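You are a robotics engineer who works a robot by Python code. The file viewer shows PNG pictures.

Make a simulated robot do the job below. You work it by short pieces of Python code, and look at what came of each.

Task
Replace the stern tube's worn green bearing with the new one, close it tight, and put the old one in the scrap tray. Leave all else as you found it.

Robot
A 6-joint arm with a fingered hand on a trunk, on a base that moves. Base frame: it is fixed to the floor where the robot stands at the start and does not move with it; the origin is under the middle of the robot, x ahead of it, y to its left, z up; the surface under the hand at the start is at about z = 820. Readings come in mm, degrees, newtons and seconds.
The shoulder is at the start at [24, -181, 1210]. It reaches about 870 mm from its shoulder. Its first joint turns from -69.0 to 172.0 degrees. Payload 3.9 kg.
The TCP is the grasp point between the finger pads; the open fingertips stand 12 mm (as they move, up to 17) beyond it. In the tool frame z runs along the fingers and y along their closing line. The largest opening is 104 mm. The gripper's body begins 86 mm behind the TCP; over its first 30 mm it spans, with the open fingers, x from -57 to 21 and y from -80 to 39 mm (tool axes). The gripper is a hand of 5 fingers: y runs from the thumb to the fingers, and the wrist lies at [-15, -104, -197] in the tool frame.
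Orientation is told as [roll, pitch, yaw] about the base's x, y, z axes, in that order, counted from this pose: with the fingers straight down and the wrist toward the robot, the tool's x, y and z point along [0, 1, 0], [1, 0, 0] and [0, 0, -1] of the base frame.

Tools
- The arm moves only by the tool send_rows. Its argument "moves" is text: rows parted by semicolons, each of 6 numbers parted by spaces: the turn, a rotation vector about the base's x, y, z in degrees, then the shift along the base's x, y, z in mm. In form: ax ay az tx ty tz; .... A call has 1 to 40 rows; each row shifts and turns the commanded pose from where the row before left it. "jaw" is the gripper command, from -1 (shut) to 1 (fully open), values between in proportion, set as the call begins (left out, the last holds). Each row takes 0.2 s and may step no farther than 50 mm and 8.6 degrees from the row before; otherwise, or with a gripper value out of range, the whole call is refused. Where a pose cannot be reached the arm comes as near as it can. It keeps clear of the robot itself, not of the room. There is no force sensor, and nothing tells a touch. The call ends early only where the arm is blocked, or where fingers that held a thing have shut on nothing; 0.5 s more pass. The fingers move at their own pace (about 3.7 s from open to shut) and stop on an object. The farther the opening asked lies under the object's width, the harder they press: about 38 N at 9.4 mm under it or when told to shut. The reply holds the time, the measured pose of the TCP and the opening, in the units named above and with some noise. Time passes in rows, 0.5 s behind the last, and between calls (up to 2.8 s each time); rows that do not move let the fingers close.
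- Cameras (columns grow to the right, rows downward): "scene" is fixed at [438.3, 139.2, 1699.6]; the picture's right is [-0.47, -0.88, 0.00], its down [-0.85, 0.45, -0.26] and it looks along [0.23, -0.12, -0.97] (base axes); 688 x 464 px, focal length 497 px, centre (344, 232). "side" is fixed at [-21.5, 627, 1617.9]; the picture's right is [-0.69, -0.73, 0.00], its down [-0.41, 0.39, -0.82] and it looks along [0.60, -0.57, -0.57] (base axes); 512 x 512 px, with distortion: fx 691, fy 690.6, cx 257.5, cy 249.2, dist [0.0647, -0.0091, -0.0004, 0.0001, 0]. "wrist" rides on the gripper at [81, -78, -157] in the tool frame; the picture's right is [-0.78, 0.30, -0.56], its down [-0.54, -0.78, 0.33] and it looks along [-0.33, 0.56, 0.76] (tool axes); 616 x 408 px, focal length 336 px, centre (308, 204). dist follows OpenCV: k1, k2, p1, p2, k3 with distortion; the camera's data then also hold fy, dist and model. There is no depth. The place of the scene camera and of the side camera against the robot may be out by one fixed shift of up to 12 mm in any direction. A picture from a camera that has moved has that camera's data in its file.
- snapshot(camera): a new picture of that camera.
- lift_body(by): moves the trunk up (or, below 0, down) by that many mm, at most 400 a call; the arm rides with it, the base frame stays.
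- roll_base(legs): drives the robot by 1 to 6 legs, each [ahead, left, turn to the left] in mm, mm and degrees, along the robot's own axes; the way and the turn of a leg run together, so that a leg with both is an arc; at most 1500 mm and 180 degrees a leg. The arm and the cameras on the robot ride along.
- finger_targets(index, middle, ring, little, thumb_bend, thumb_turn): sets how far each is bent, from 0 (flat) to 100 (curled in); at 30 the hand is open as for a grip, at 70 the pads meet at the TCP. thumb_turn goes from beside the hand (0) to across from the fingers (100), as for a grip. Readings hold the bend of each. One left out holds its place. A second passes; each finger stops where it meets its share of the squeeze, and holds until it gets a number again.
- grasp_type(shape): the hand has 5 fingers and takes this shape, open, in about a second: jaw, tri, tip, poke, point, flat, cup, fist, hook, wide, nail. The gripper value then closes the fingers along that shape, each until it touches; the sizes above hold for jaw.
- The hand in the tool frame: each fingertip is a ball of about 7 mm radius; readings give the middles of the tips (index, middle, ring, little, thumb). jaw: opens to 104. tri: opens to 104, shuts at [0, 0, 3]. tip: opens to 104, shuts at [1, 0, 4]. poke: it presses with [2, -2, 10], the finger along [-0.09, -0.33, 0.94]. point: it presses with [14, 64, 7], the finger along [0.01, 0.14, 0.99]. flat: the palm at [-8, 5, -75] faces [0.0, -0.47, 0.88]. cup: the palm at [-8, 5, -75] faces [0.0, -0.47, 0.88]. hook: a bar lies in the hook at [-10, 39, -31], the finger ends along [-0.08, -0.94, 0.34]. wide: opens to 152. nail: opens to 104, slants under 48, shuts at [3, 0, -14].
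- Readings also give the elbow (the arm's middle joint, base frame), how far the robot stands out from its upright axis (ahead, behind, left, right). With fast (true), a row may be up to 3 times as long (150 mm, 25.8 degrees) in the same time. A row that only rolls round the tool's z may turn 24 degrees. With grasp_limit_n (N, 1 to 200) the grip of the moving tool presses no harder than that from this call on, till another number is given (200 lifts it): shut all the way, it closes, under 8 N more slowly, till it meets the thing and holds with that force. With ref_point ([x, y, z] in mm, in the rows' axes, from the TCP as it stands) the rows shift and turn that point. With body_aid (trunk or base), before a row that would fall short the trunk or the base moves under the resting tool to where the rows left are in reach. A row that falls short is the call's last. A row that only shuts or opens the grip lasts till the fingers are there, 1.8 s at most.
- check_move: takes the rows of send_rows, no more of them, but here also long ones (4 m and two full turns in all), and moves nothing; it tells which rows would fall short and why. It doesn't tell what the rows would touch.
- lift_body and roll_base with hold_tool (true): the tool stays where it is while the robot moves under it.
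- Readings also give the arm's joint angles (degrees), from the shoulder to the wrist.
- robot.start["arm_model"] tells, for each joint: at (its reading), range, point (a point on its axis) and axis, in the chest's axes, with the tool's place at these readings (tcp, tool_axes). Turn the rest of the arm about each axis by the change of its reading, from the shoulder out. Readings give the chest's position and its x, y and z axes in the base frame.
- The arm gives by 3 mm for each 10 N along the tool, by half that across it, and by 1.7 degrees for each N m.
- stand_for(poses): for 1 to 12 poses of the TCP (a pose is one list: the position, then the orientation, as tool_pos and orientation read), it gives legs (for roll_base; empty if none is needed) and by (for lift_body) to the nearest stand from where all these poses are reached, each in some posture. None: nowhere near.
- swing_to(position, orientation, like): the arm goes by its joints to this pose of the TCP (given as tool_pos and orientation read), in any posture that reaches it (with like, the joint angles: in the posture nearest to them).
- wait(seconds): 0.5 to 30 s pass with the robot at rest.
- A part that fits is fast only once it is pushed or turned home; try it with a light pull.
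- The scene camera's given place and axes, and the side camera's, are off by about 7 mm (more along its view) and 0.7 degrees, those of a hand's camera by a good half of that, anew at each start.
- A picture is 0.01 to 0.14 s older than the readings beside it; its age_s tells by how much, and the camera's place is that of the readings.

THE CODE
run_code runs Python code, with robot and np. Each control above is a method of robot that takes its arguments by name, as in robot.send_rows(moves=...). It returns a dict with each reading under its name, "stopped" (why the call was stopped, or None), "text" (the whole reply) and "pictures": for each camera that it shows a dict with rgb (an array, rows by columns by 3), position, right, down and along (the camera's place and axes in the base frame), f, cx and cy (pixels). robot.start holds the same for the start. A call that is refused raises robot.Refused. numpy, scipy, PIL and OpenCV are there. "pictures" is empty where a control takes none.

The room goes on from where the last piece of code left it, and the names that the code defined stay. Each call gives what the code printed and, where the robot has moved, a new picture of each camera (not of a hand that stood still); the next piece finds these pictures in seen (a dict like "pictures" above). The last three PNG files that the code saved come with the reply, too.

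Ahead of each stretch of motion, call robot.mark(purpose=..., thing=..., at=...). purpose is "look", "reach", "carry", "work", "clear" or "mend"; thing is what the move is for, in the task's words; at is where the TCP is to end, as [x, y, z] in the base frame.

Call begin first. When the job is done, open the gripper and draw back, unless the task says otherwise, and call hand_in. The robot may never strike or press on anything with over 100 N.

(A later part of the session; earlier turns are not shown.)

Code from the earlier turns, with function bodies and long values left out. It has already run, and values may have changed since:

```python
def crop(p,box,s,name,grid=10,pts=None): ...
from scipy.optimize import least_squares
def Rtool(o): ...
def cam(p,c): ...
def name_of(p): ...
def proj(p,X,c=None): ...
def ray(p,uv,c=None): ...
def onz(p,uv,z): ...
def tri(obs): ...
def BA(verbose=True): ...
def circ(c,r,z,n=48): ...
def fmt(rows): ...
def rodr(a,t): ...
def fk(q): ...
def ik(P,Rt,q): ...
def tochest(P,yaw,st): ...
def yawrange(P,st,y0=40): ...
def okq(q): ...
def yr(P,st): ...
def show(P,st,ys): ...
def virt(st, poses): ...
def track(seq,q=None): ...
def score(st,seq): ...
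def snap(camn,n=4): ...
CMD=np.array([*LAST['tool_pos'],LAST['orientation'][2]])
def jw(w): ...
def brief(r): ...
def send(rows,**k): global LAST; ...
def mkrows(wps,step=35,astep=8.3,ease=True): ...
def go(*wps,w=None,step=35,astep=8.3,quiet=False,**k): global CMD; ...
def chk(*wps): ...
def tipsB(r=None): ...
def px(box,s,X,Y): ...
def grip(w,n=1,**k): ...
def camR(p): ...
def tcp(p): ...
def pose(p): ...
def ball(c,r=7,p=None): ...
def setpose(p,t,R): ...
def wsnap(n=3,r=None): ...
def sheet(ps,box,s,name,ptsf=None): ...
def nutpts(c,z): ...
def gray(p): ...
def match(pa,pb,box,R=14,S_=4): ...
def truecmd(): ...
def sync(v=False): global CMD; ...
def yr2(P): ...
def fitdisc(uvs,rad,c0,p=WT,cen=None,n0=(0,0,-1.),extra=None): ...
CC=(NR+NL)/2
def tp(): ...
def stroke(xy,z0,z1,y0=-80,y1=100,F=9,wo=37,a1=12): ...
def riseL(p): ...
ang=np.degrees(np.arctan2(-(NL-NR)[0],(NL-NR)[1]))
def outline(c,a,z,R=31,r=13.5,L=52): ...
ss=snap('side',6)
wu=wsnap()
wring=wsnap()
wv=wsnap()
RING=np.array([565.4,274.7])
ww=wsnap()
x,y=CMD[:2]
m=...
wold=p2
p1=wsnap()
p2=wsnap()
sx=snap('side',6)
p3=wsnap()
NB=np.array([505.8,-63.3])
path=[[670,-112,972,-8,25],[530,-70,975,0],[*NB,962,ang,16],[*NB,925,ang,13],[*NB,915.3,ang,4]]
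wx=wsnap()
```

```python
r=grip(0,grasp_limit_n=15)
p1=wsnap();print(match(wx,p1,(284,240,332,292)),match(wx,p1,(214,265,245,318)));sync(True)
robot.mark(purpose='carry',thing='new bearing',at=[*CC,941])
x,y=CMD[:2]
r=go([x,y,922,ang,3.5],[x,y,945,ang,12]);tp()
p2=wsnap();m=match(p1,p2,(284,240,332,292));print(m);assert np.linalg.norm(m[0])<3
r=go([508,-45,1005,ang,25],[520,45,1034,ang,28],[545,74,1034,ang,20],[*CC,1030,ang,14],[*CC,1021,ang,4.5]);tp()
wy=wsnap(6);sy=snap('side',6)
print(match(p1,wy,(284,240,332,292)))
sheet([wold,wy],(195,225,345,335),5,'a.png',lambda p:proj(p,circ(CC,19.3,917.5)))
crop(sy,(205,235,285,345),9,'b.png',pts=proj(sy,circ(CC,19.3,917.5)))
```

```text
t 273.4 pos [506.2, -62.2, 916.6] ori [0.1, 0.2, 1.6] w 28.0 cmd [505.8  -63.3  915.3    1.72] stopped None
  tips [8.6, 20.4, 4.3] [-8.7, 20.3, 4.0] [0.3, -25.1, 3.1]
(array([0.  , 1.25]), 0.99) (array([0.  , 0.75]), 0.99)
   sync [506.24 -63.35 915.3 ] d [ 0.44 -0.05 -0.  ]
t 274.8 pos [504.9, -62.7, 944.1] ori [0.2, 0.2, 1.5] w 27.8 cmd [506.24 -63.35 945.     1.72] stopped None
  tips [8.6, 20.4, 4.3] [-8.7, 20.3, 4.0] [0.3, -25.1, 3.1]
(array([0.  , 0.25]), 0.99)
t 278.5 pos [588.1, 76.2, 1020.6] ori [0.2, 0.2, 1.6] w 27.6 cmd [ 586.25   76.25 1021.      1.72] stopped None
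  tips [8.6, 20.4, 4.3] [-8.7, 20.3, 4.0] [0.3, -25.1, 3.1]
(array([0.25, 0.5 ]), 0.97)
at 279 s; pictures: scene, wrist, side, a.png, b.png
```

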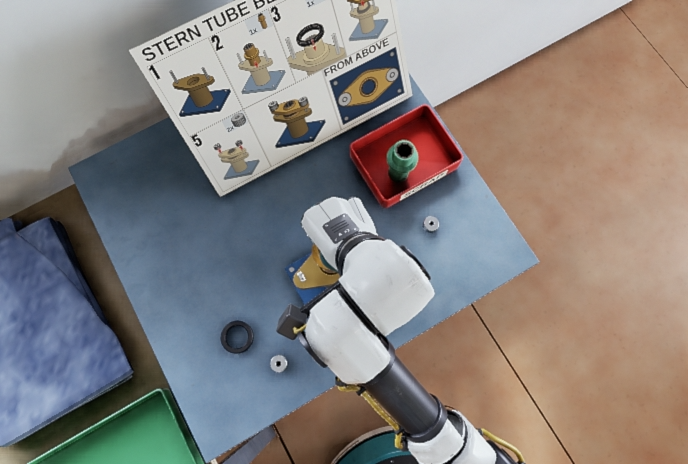

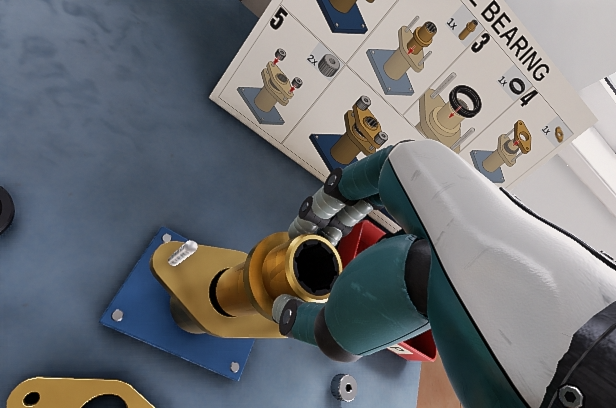

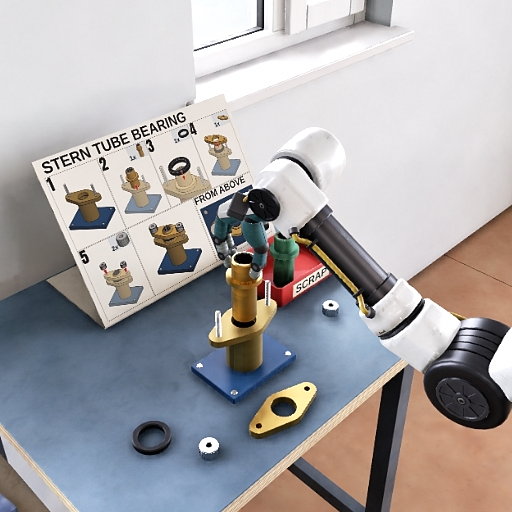

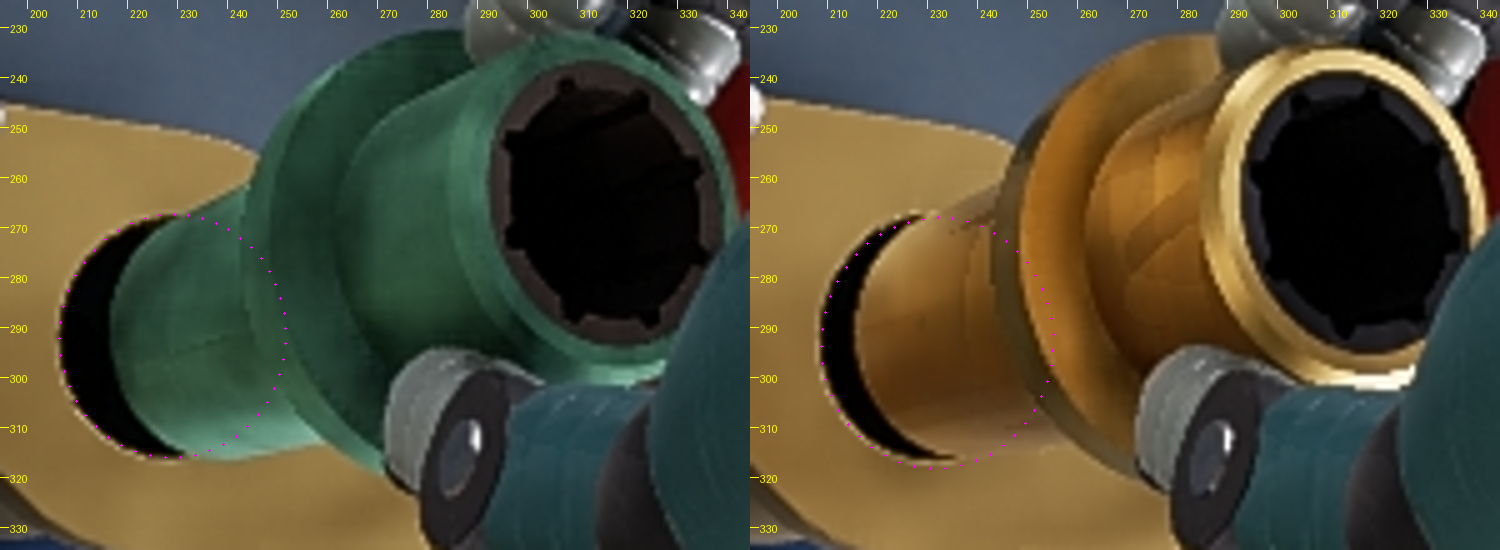

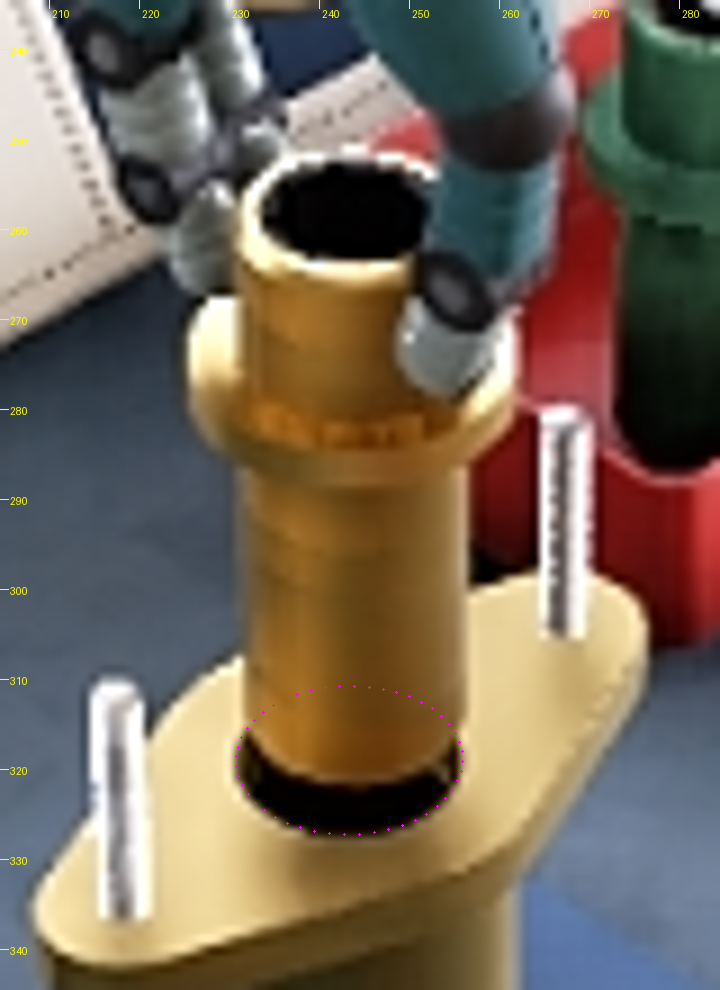

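```python
from scipy.ndimage import map_coordinates, gaussian_filter
def edgefit(p,c,r,z,arc=None,rng=2.5,sign=0,fixr=False,mask=None,n=120):
    # fit a level circle at height z to picture edges, searching radially
    I=gaussian_filter(p['rgb'].astype(float),(.6,.6,0))**.6
    a=np.linspace(0,2*np.pi,n,endpoint=False) if arc is None else np.radians(np.linspace(*arc,n))
    ds=np.arange(-rng,rng+.01,.05);P=[]
    for t in a:
        X=np.stack([c[0]+(r+ds)*np.cos(t),c[1]+(r+ds)*np.sin(t),np.full(len(ds),z)],1);uv=proj(p,X)
        if mask is not None and not mask(*uv[len(ds)//2]): continue
        v=np.stack([map_coordinates(I[...,k],[uv[:,1],uv[:,0]],order=3,prefilter=False) for k in range(3)],1)
        g=np.gradient(v,axis=0);s=np.linalg.norm(g,axis=1) if sign==0 else sign*g.sum(1)
        i=s.argmax()
        if 0<i<len(ds)-1:P.append(X[i,:2])
    P=np.array(P)
    s=least_squares(lambda x:np.linalg.norm(P-x[:2],axis=1)-(r if fixr else x[2]),[*c[:2],r],loss='cauchy',f_scale=.2)
    return s.x,round(float(np.median(abs(s.fun))),2),len(P)
def cfit(p,uvs,z,r=None):
    P=np.array([onz(p,uv,z)[:2] for uv in uvs])
    s=least_squares(lambda x:np.linalg.norm(P-x[:2],axis=1)-(r or x[2]),[*CC,19]);return s.x,s.fun.std().round(2)
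b=(195,225)
print('hole',edgefit(wy,CC,19.3,917.5,arc=(60,210),sign=1))
print('bear',cfit(wy,[px(b,5,X-750,Y) for X,Y in[(855,330),(857,305),(870,265),(895,235),(862,380),(885,420),(920,447),(960,458)]],928.5,18.6))
print('bear',edgefit(wy,CC,18.6,928.5,arc=(70,200),sign=-1),edgefit(wy,CC,18.6,928.5,arc=(70,200),sign=-1,fixr=True))
print('old hole',edgefit(wold,CC,19.3,917.5,arc=(60,210),sign=1))
print('old bear',edgefit(wold,CC,18.6,936.8,arc=(70,200),sign=-1,fixr=True))
sync(True)
```

```text
hole (array([587.07,  76.92,  18.99]), 0.07, 120)
bear (array([586.67,  76.01,  19.  ]), np.float64(0.17))
bear (array([586.95,  75.78,  18.93]), 0.06, 120) (array([586.7 ,  76.06,  18.6 ]), 0.08, 120)
old hole (array([586.06,  76.36,  18.9 ]), 0.06, 120)
old bear (array([584.65,  75.33,  18.6 ]), 0.21, 120)
   sync [ 586.     76.59 1021.13] d [-0.25  0.34  0.13]
at 279 s; pictures: scene, wrist, side
```

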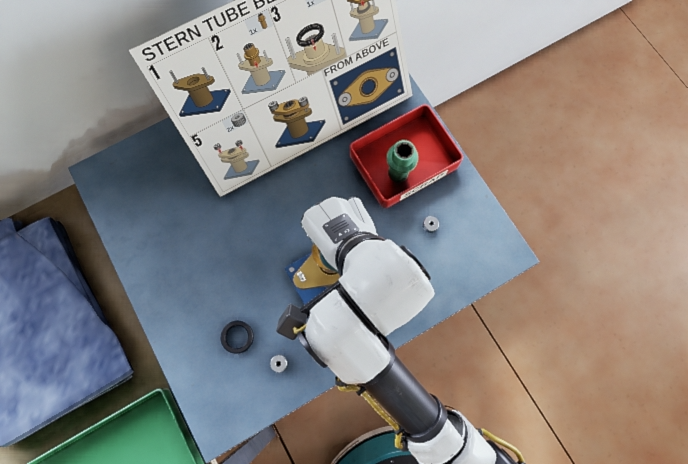

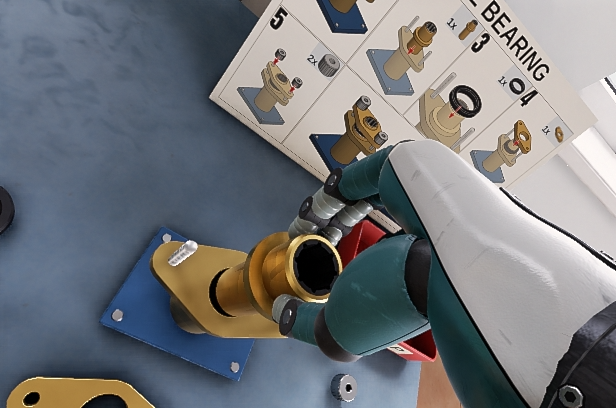

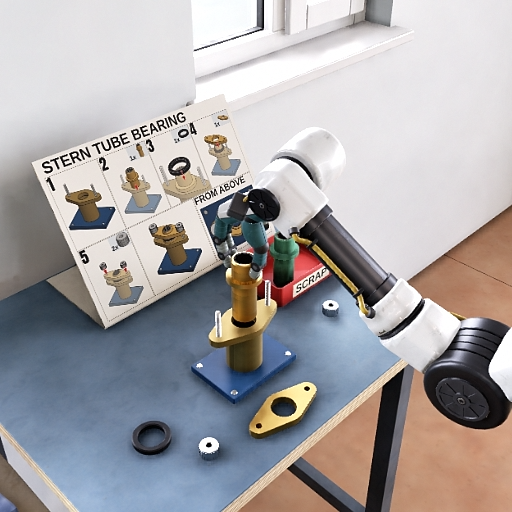

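```python
x,y=CMD[0]+.3,CMD[1]+.7
r=go([x,y,1017,ang],[x,y,1005,ang],step=2);tp()
p1=wsnap();m=match(wy,p1,(284,240,332,292));print(m)
if r['tool_pos'][2]<1007.5 and np.linalg.norm(m[0])<2.5:
    r=go([x,y-.3,975,ang],step=5);tp()
    p1=wsnap();m=match(wy,p1,(284,240,332,292));print(m)
    if r['tool_pos'][2]<978 and np.linalg.norm(m[0])<3:
        r=go([x,y-.5,948,ang,5.5],[x,y-.5,939.5,ang,2.2]);tp()
p2=wsnap();print(match(wy,p2,(284,240,332,292)))
sheet([ww,p2],(195,195,345,335),5,'a.png',lambda p:proj(p,circ(CC,15,951.7)))
sy=snap('side',6);crop(sy,(205,255,285,350),10,'b.png',pts=proj(sy,np.vstack([circ(CC,26.7,917.5),circ(CC,17,951.7)])))
```

```text
t 280.6 pos [586.0, 77.0, 1005.3] ori [0.2, 0.2, 1.6] w 27.4 cmd [ 586.3    77.29 1005.      1.72] stopped None
  tips [10.1, 18.8, 4.2] [-8.7, 20.3, 4.0] [0.3, -25.1, 3.1]
(array([-0.25,  0.  ]), 0.99)
t 282.4 pos [585.8, 76.9, 975.5] ori [0.2, 0.2, 1.6] w 27.3 cmd [586.3   76.99 975.     1.72] stopped None
  tips [10.1, 18.8, 4.2] [-8.7, 20.3, 4.0] [0.3, -25.1, 3.1]
(array([-0.25,  0.25]), 0.99)
t 284.5 pos [586.7, 78.3, 942.3] ori [0.2, 0.1, 1.6] w 27.4 cmd [586.3   76.79 939.5    1.72] stopped None
  tips [10.1, 18.8, 4.2] [-8.7, 20.3, 4.0] [0.3, -25.1, 3.1]
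(array([-0.75, -0.5 ]), 0.99)
at 284 s; pictures: scene, wrist, side, a.png, b.png
```

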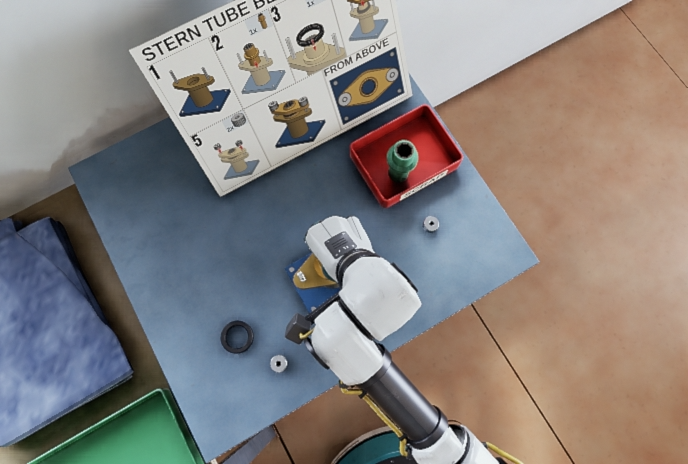

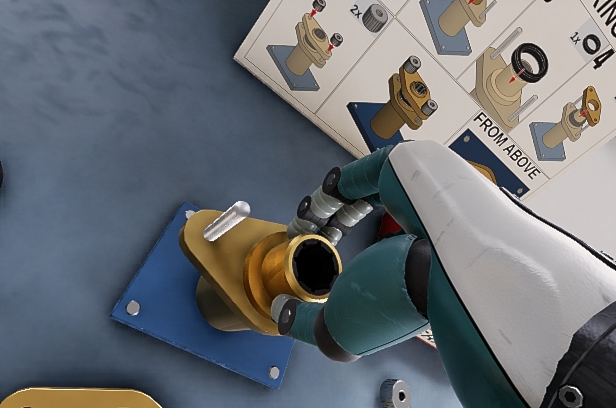

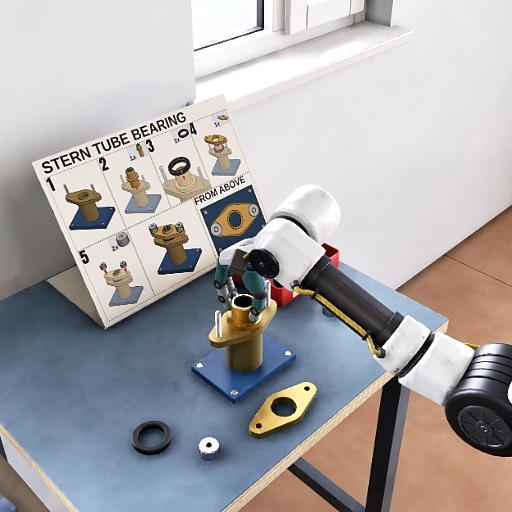

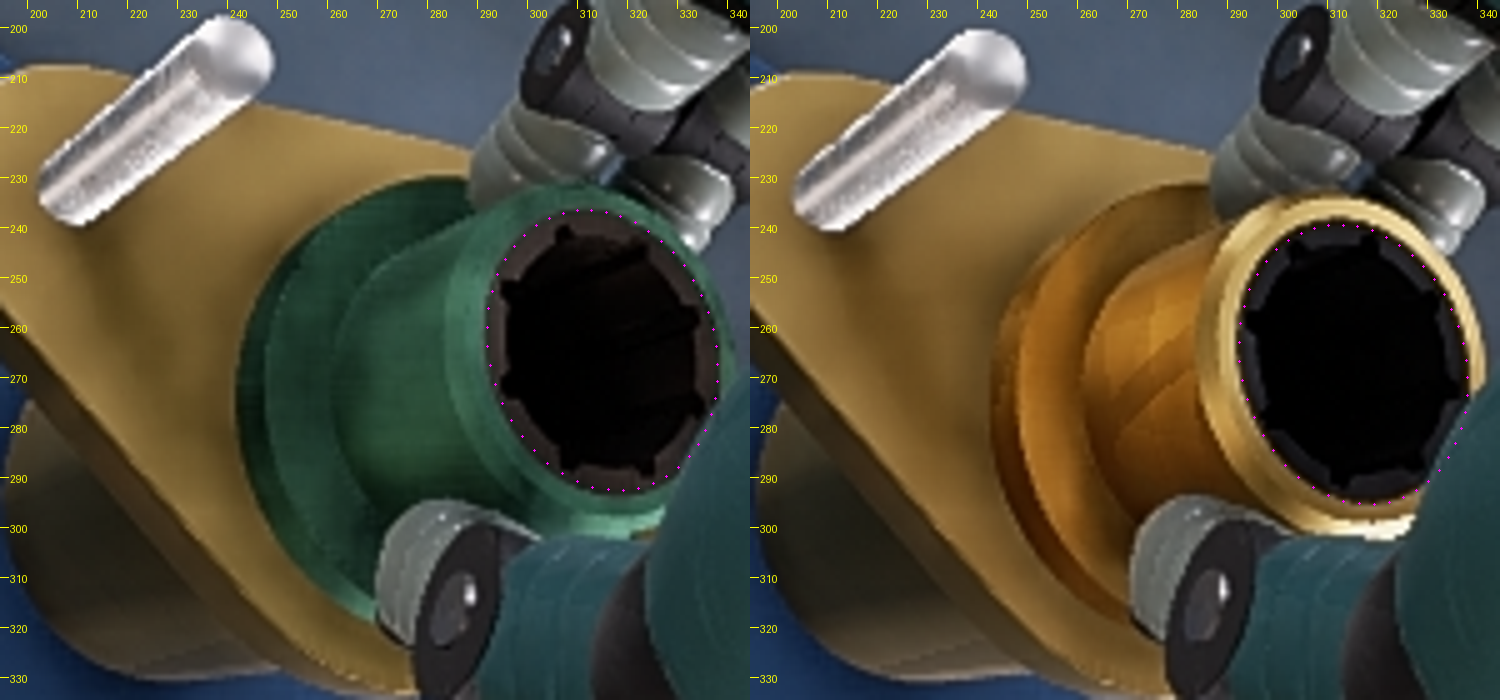

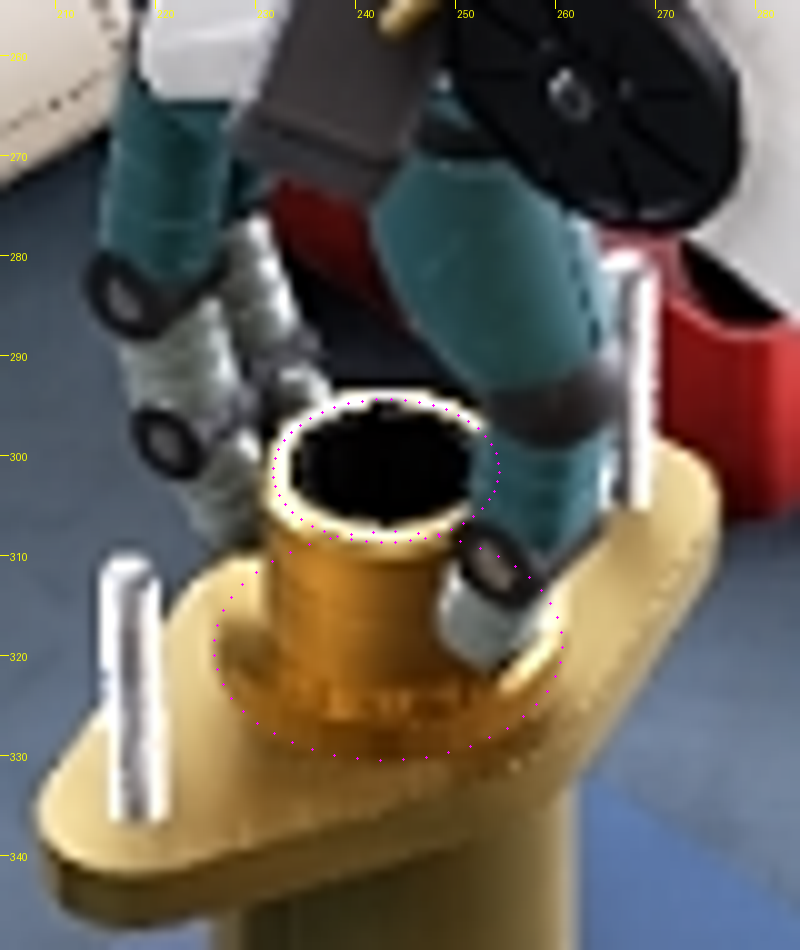

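```python
robot.mark(purpose='clear',thing='new bearing',at=[*CC,990])
sync(True)
r=go([CMD[0],CMD[1],941.5,ang],w=66);r=grip(66)
sync()
r=go([*CC,990,ang,17])
robot.mark(purpose='reach',thing='black seal ring',at=[*RING,833])
r=go([580,150,994,18],[567,265,975,45],[*RING,940,45],[*RING,850,45,30],[*RING,838,45,6],[*RING,832,45,3]);tp()
p1=wsnap()
print(edgefit(p1,RING,26.7,829.5,arc=(-20,100),sign=1))
sheet([wv,p1],(240,205,355,345),6,'a.png',lambda p:proj(p,circ(RING,26.7,829.5)))
sy=snap('side',6);crop(sy,(100,390,200,470),12,'b.png',pts=proj(sy,tipsB()))
```

```text
sync [586.53  77.15 939.46] d [ 0.23  0.36 -0.04]
t 285.1 pos [585.9, 78.3, 939.8] ori [0.2, 0.3, 1.6] w 34.1 cmd [586.53  77.15 941.5    1.72] stopped None
t 286.2 pos [586.5, 77.7, 941.9] ori [0.2, 0.2, 1.6] w 66.0 cmd [586.53  77.15 941.5    1.72] stopped None
  tips [8.9, 39.7, 3.7] [-7.6, 40.2, 4.3] [0.9, -41.7, 3.2]
t 287.2 pos [586.5, 74.8, 990.2] ori [0.2, 0.2, 1.6] w 66.0 cmd [586.25  76.25 990.     1.72] stopped None
t 290.7 pos [567.2, 276.0, 831.3] ori [0.2, 0.1, 45.0] w 65.9 cmd [565.4 274.7 832.   45. ] stopped None
  tips [8.9, 39.7, 3.7] [-7.6, 40.2, 4.3] [0.9, -41.7, 3.2]
(array([564.18, 274.34,  27.59]), 0.1, 116)
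at 291 s; pictures: scene, wrist, side, a.png, b.png
```

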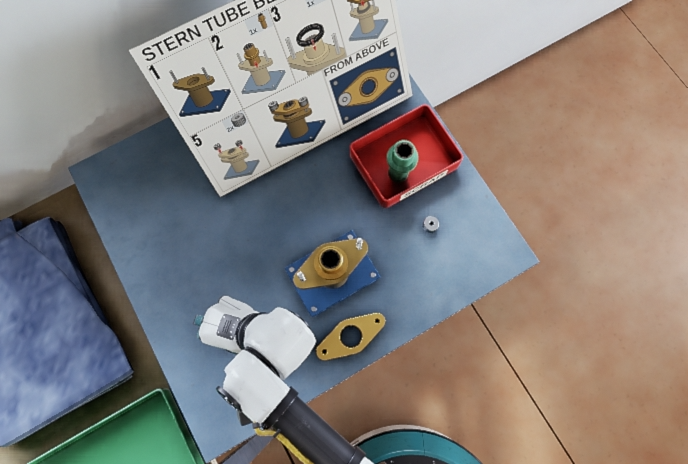

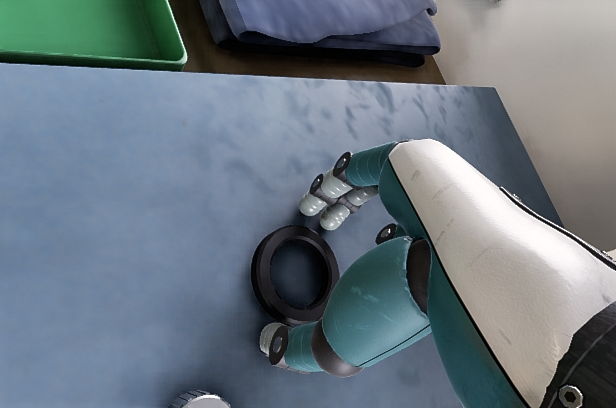

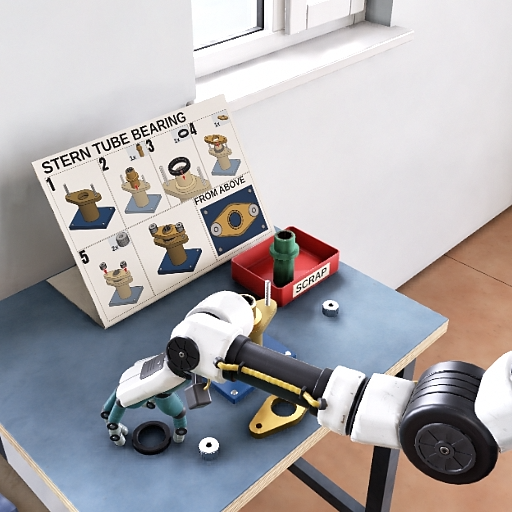

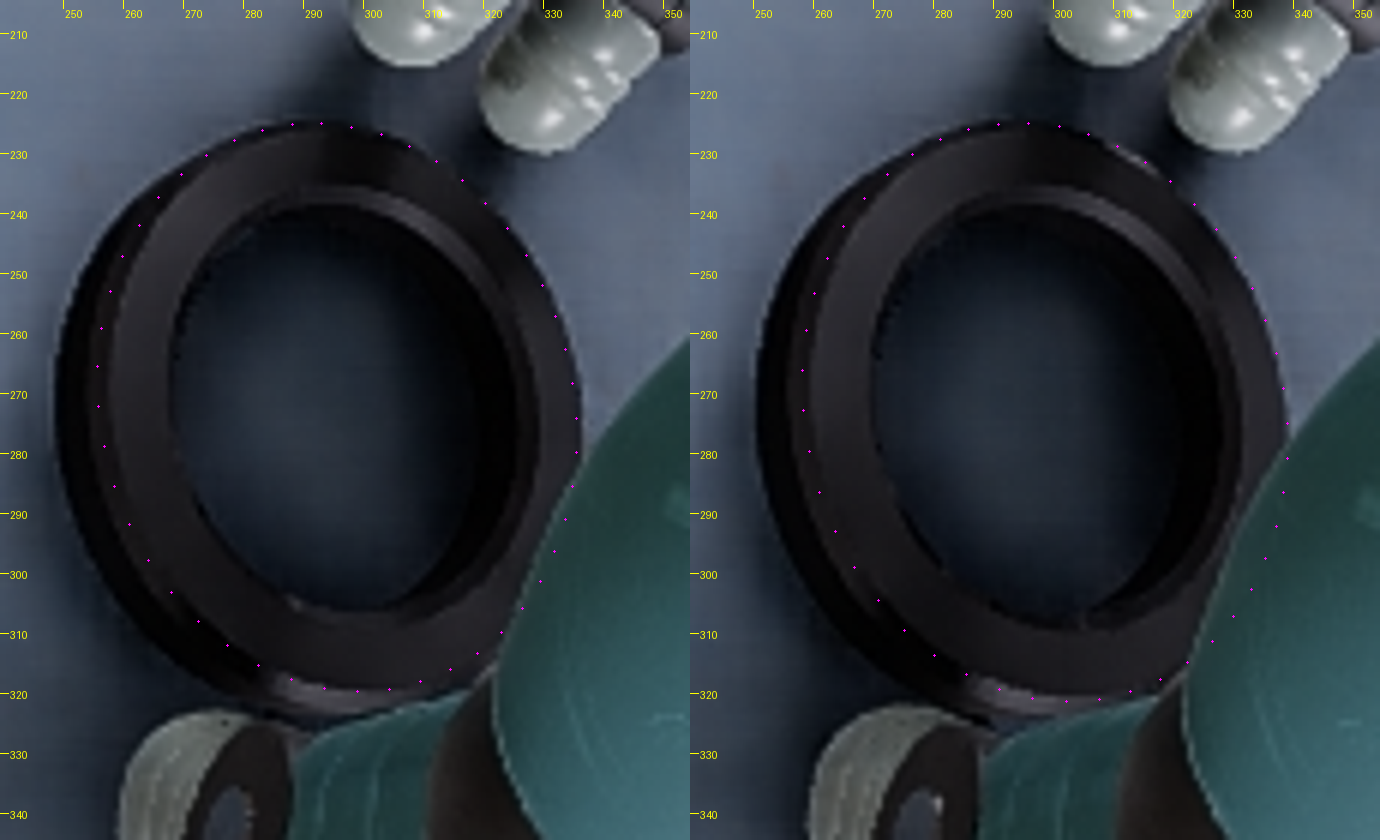

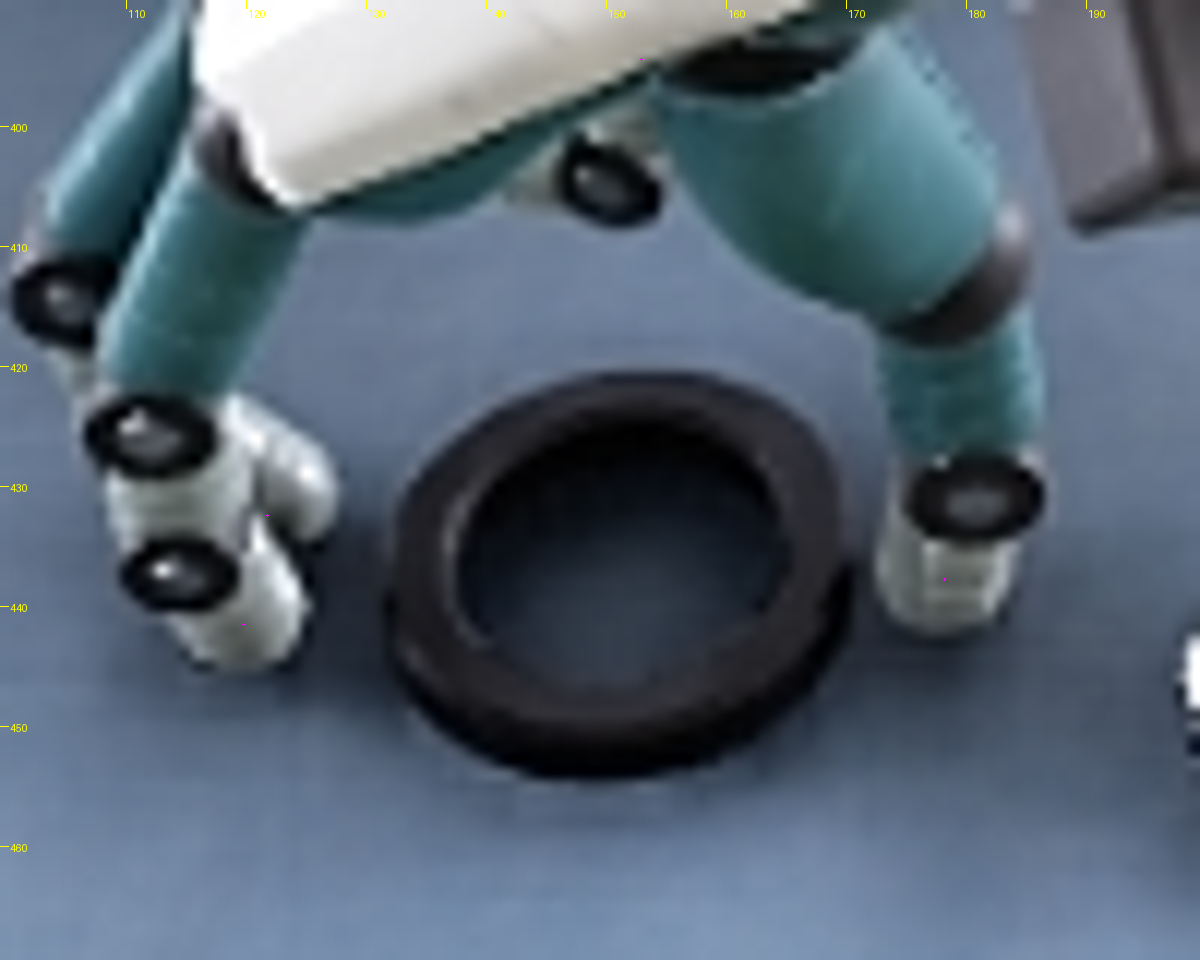

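```python
r=grip(0,grasp_limit_n=8)
p1=wsnap();print(match(wring,p1,(255,235,330,305)));sync(True)
robot.mark(purpose='carry',thing='black seal ring',at=[*CC,935.5])
x,y=CMD[:2]
r=go([x,y,839,45,3.5],[x,y,860,45,11]);tp()
p2=wsnap();m=match(p1,p2,(255,235,330,305));print(m)
if np.linalg.norm(m[0])<3 and r['grip_width']>44:
    r=go([566,272,950,45,30],[569,250,985,40,25],[580,150,994,18],[*CC,988,ang,25],[*CC,975,ang,7],[*CC,968,ang,3.5]);tp()
wz=wsnap(6)
sheet([wring,p2,wz],(240,205,355,335),4.4,'a.png')
sy=snap('side',6);crop(sy,(205,255,285,350),10,'b.png',pts=proj(sy,np.vstack([circ(CC,26.7,958.5)])))
```

```text
t 292.2 pos [566.9, 276.1, 831.0] ori [0.3, 0.1, 45.0] w 49.9 cmd [565.4 274.7 832.   45. ] stopped None
  tips [8.8, 31.9, 4.0] [-7.7, 32.7, 4.2] [0.2, -32.2, 3.4]
(array([-0.75,  2.5 ]), 0.35)
   sync [565.66 275.21 832.08] d [0.26 0.51 0.08]
t 294.3 pos [566.4, 275.4, 857.9] ori [0.3, 0.2, 45.0] w 49.8 cmd [565.66 275.21 860.    45.  ] stopped None
  tips [8.8, 31.9, 4.0] [-7.7, 32.7, 4.2] [-0.2, -32.9, 3.4]
(array([ 6.5 , -8.25]), 0.49)
at 294 s; pictures: scene, wrist, side, a.png, b.png
```

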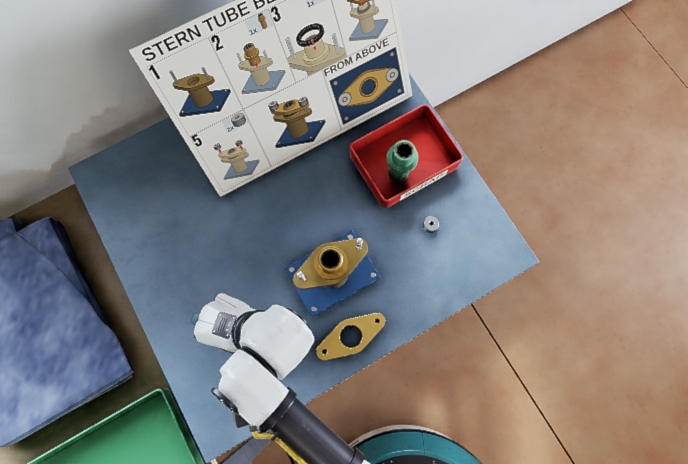

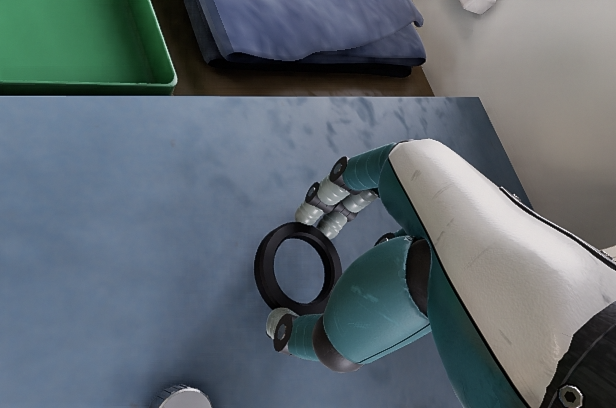

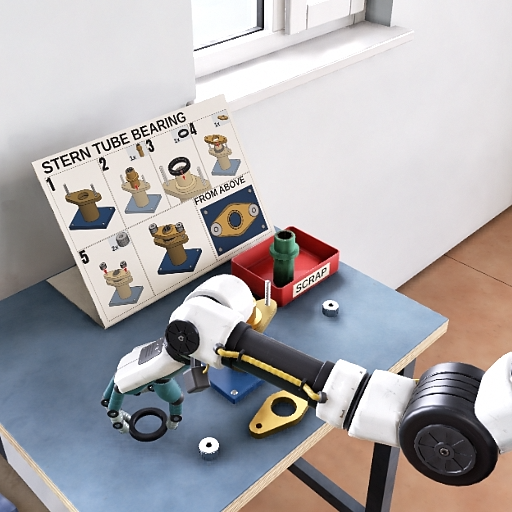

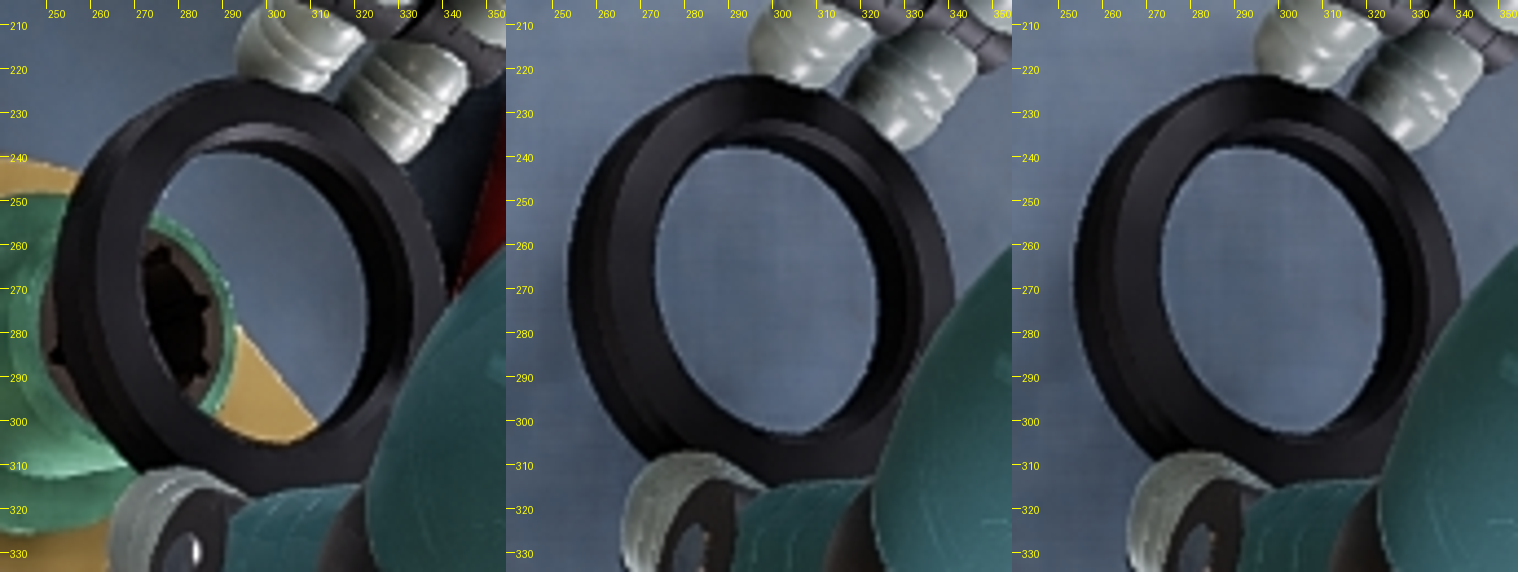

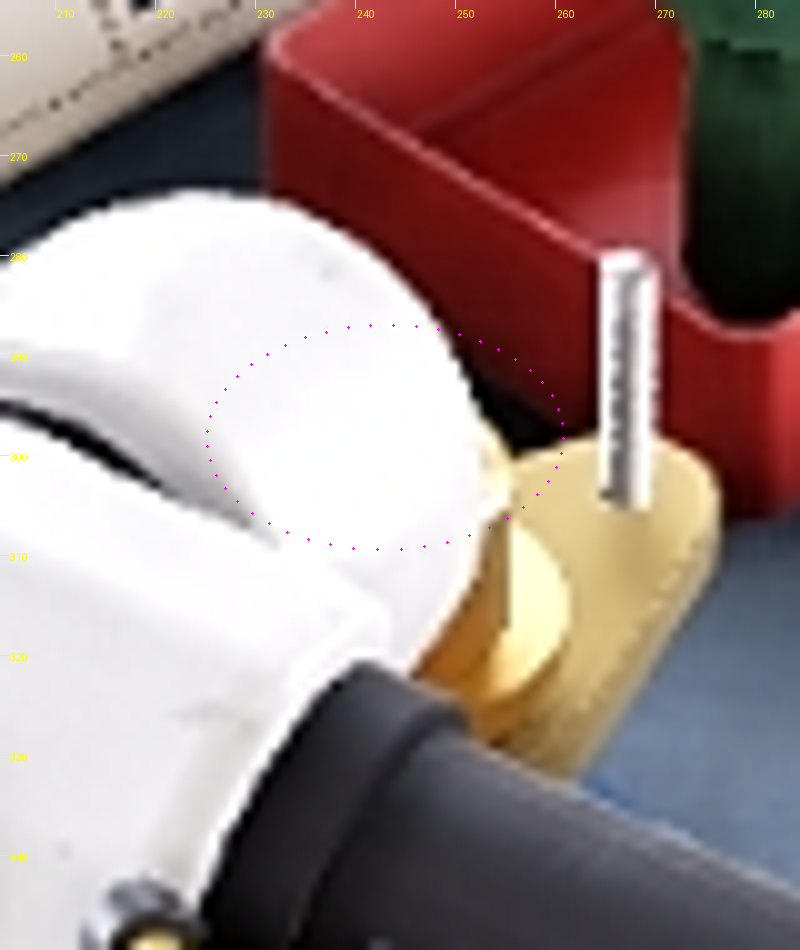

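```python
r=go([566,272,950,45,30],[569,250,985,40,25],[580,150,994,18],[CC[0]-.5,CC[1],988,ang,25],[CC[0]-.5,CC[1],975,ang,7],[CC[0]-.5,CC[1],966,ang,3]);tp()
wz=wsnap(6)
crop(wz,(240,205,355,335),8,'a.png',pts=proj(wz,np.vstack([circ(CC,15,951.7),circ(CC,26.7,r['tool_pos'][2]-2.5)])))
sy=snap('side',6);crop(sy,(205,255,285,350),10,'b.png',pts=proj(sy,np.vstack([circ(CC,26.7,r['tool_pos'][2]-2.5)])))
zt=r['tool_pos'][2]
print('bearing',edgefit(wz,CC,15,951.7,sign=1,rng=2))
print('ring top/far',edgefit(wz,CC,27,zt-2.5,arc=(-75,-25),sign=1,fixr=True))
print('ring bottom/near',edgefit(wz,CC,27,zt-9.5,arc=(60,150),sign=1,fixr=True))
```

```text
t 297.9 pos [586.1, 75.7, 965.5] ori [-0.1, 0.3, 1.4] w 49.8 cmd [585.75  76.25 966.     1.72] stopped None
  tips [8.8, 31.9, 4.0] [-7.7, 32.7, 4.2] [0.8, -33.8, 2.7]
bearing (array([587.39,  76.04,  15.22]), 0.07, 99)
ring top/far (array([586.63,  75.09,  27.  ]), 0.15, 115)
ring bottom/near (array([586.16,  75.79,  27.  ]), 0.05, 117)
at 298 s; pictures: scene, wrist, side, a.png, b.png
```

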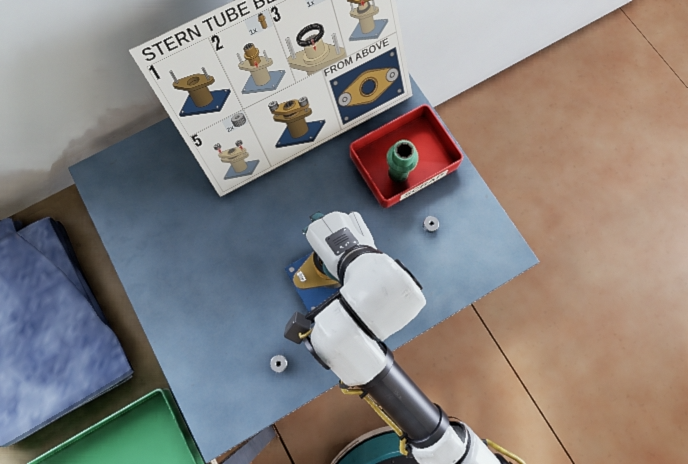

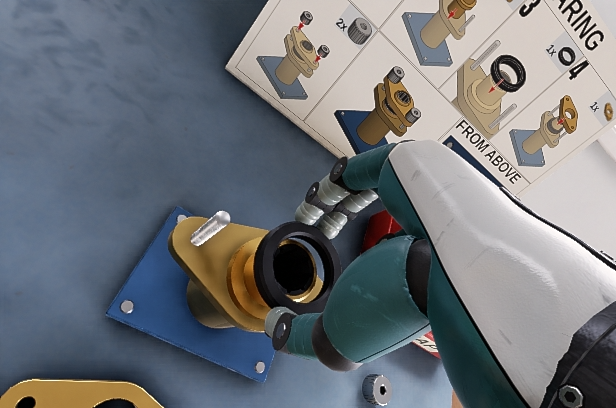

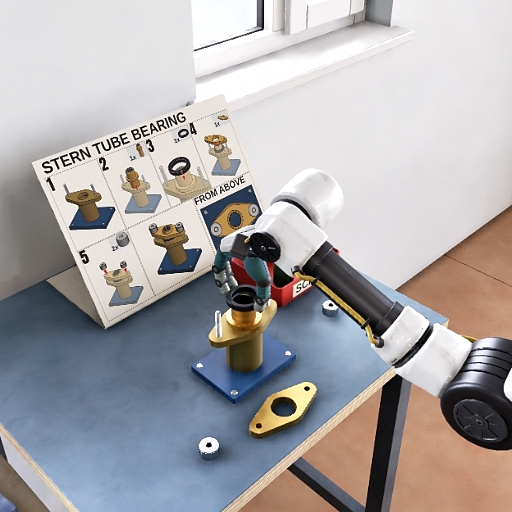

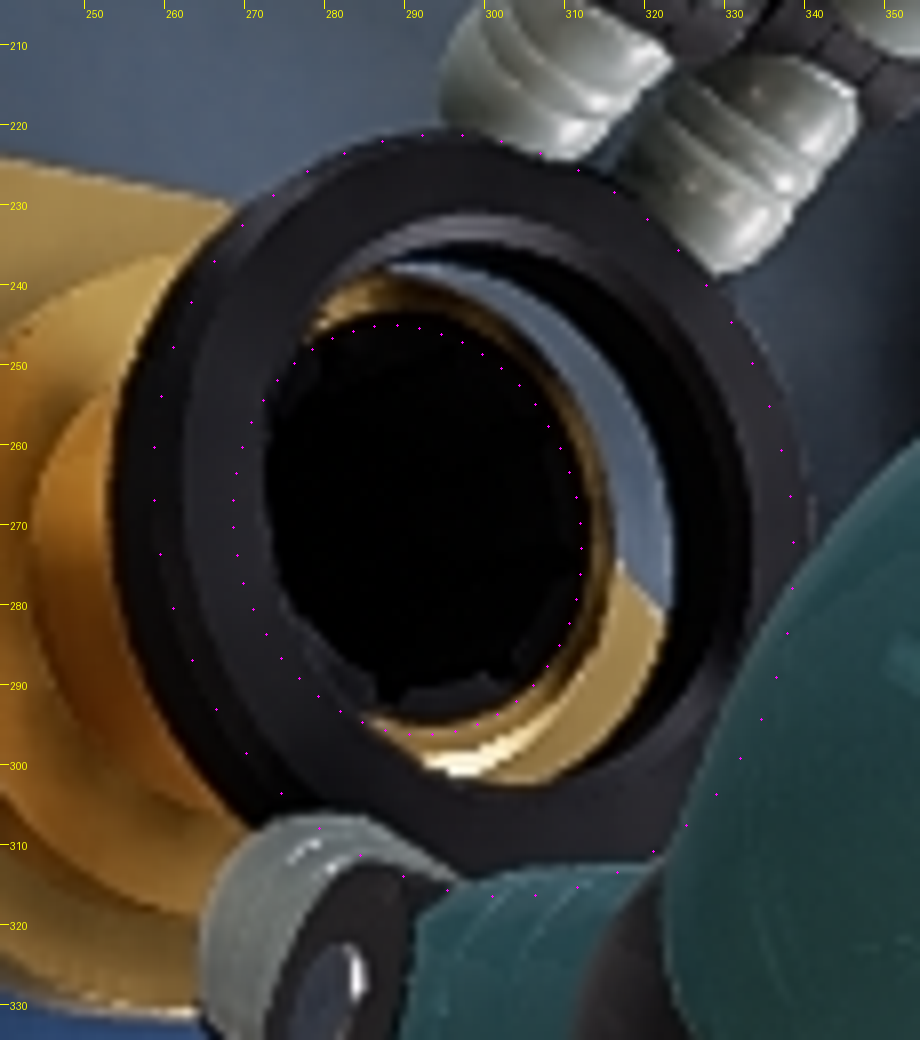

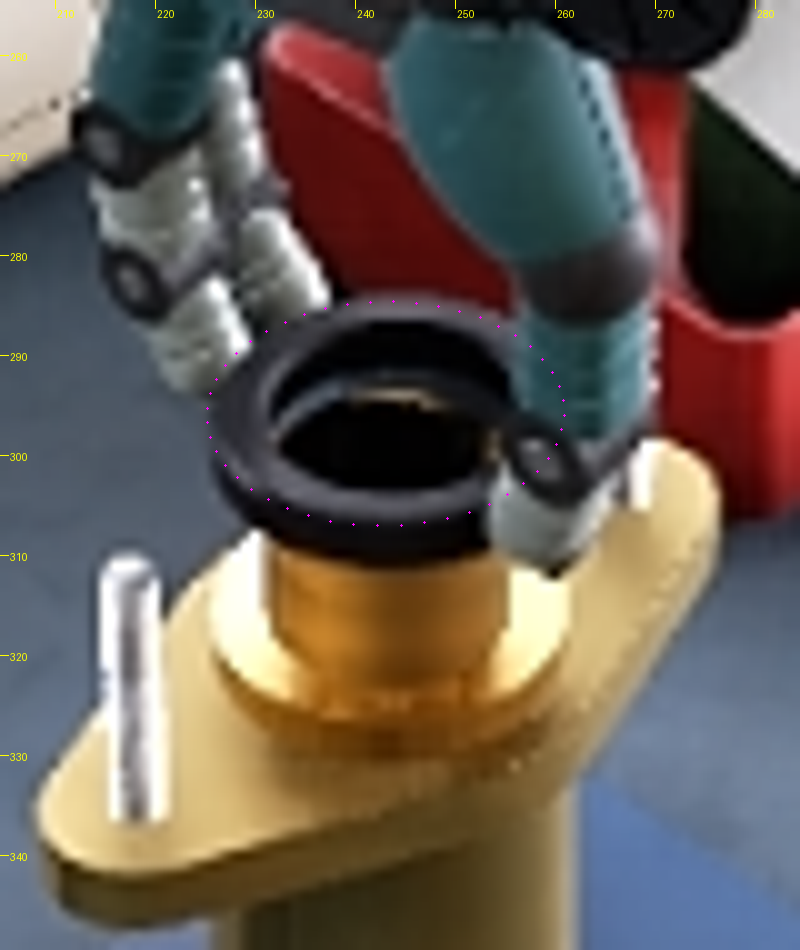

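```python
sync(True)
x,y=CMD[0]+.9,CMD[1]+.5
r=go([x,y,963.5,ang],[x,y,951,ang],step=2.1);tp()
p1=wsnap()
if r['tool_pos'][2]<953:
    r=go([x,y,939,ang,3],[x,y,933.8,ang,1.8]);tp()
p2=wsnap()
sheet([p1,p2,wu],(240,205,355,335),4.4,'a.png')
sy=snap('side',6);sheet([sy,ss],(205,270,285,350),9,'b.png')
```

```text
sync [586.03  76.07 965.82] d [ 0.28 -0.18 -0.18]
t 299.8 pos [587.4, 77.2, 950.3] ori [0.0, 0.3, 1.6] w 50.0 cmd [586.93  76.57 951.     1.72] stopped None
  tips [9.8, 31.4, 4.4] [-7.6, 32.0, 4.1] [1.5, -32.6, 2.5]
t 301.5 pos [588.0, 75.7, 935.3] ori [0.0, 0.1, 1.6] w 50.0 cmd [586.93  76.57 933.8    1.72] stopped None
  tips [9.8, 31.4, 4.4] [-7.4, 32.4, 2.6] [1.5, -32.6, 2.5]
at 302 s; pictures: scene, wrist, side, a.png, b.png
```

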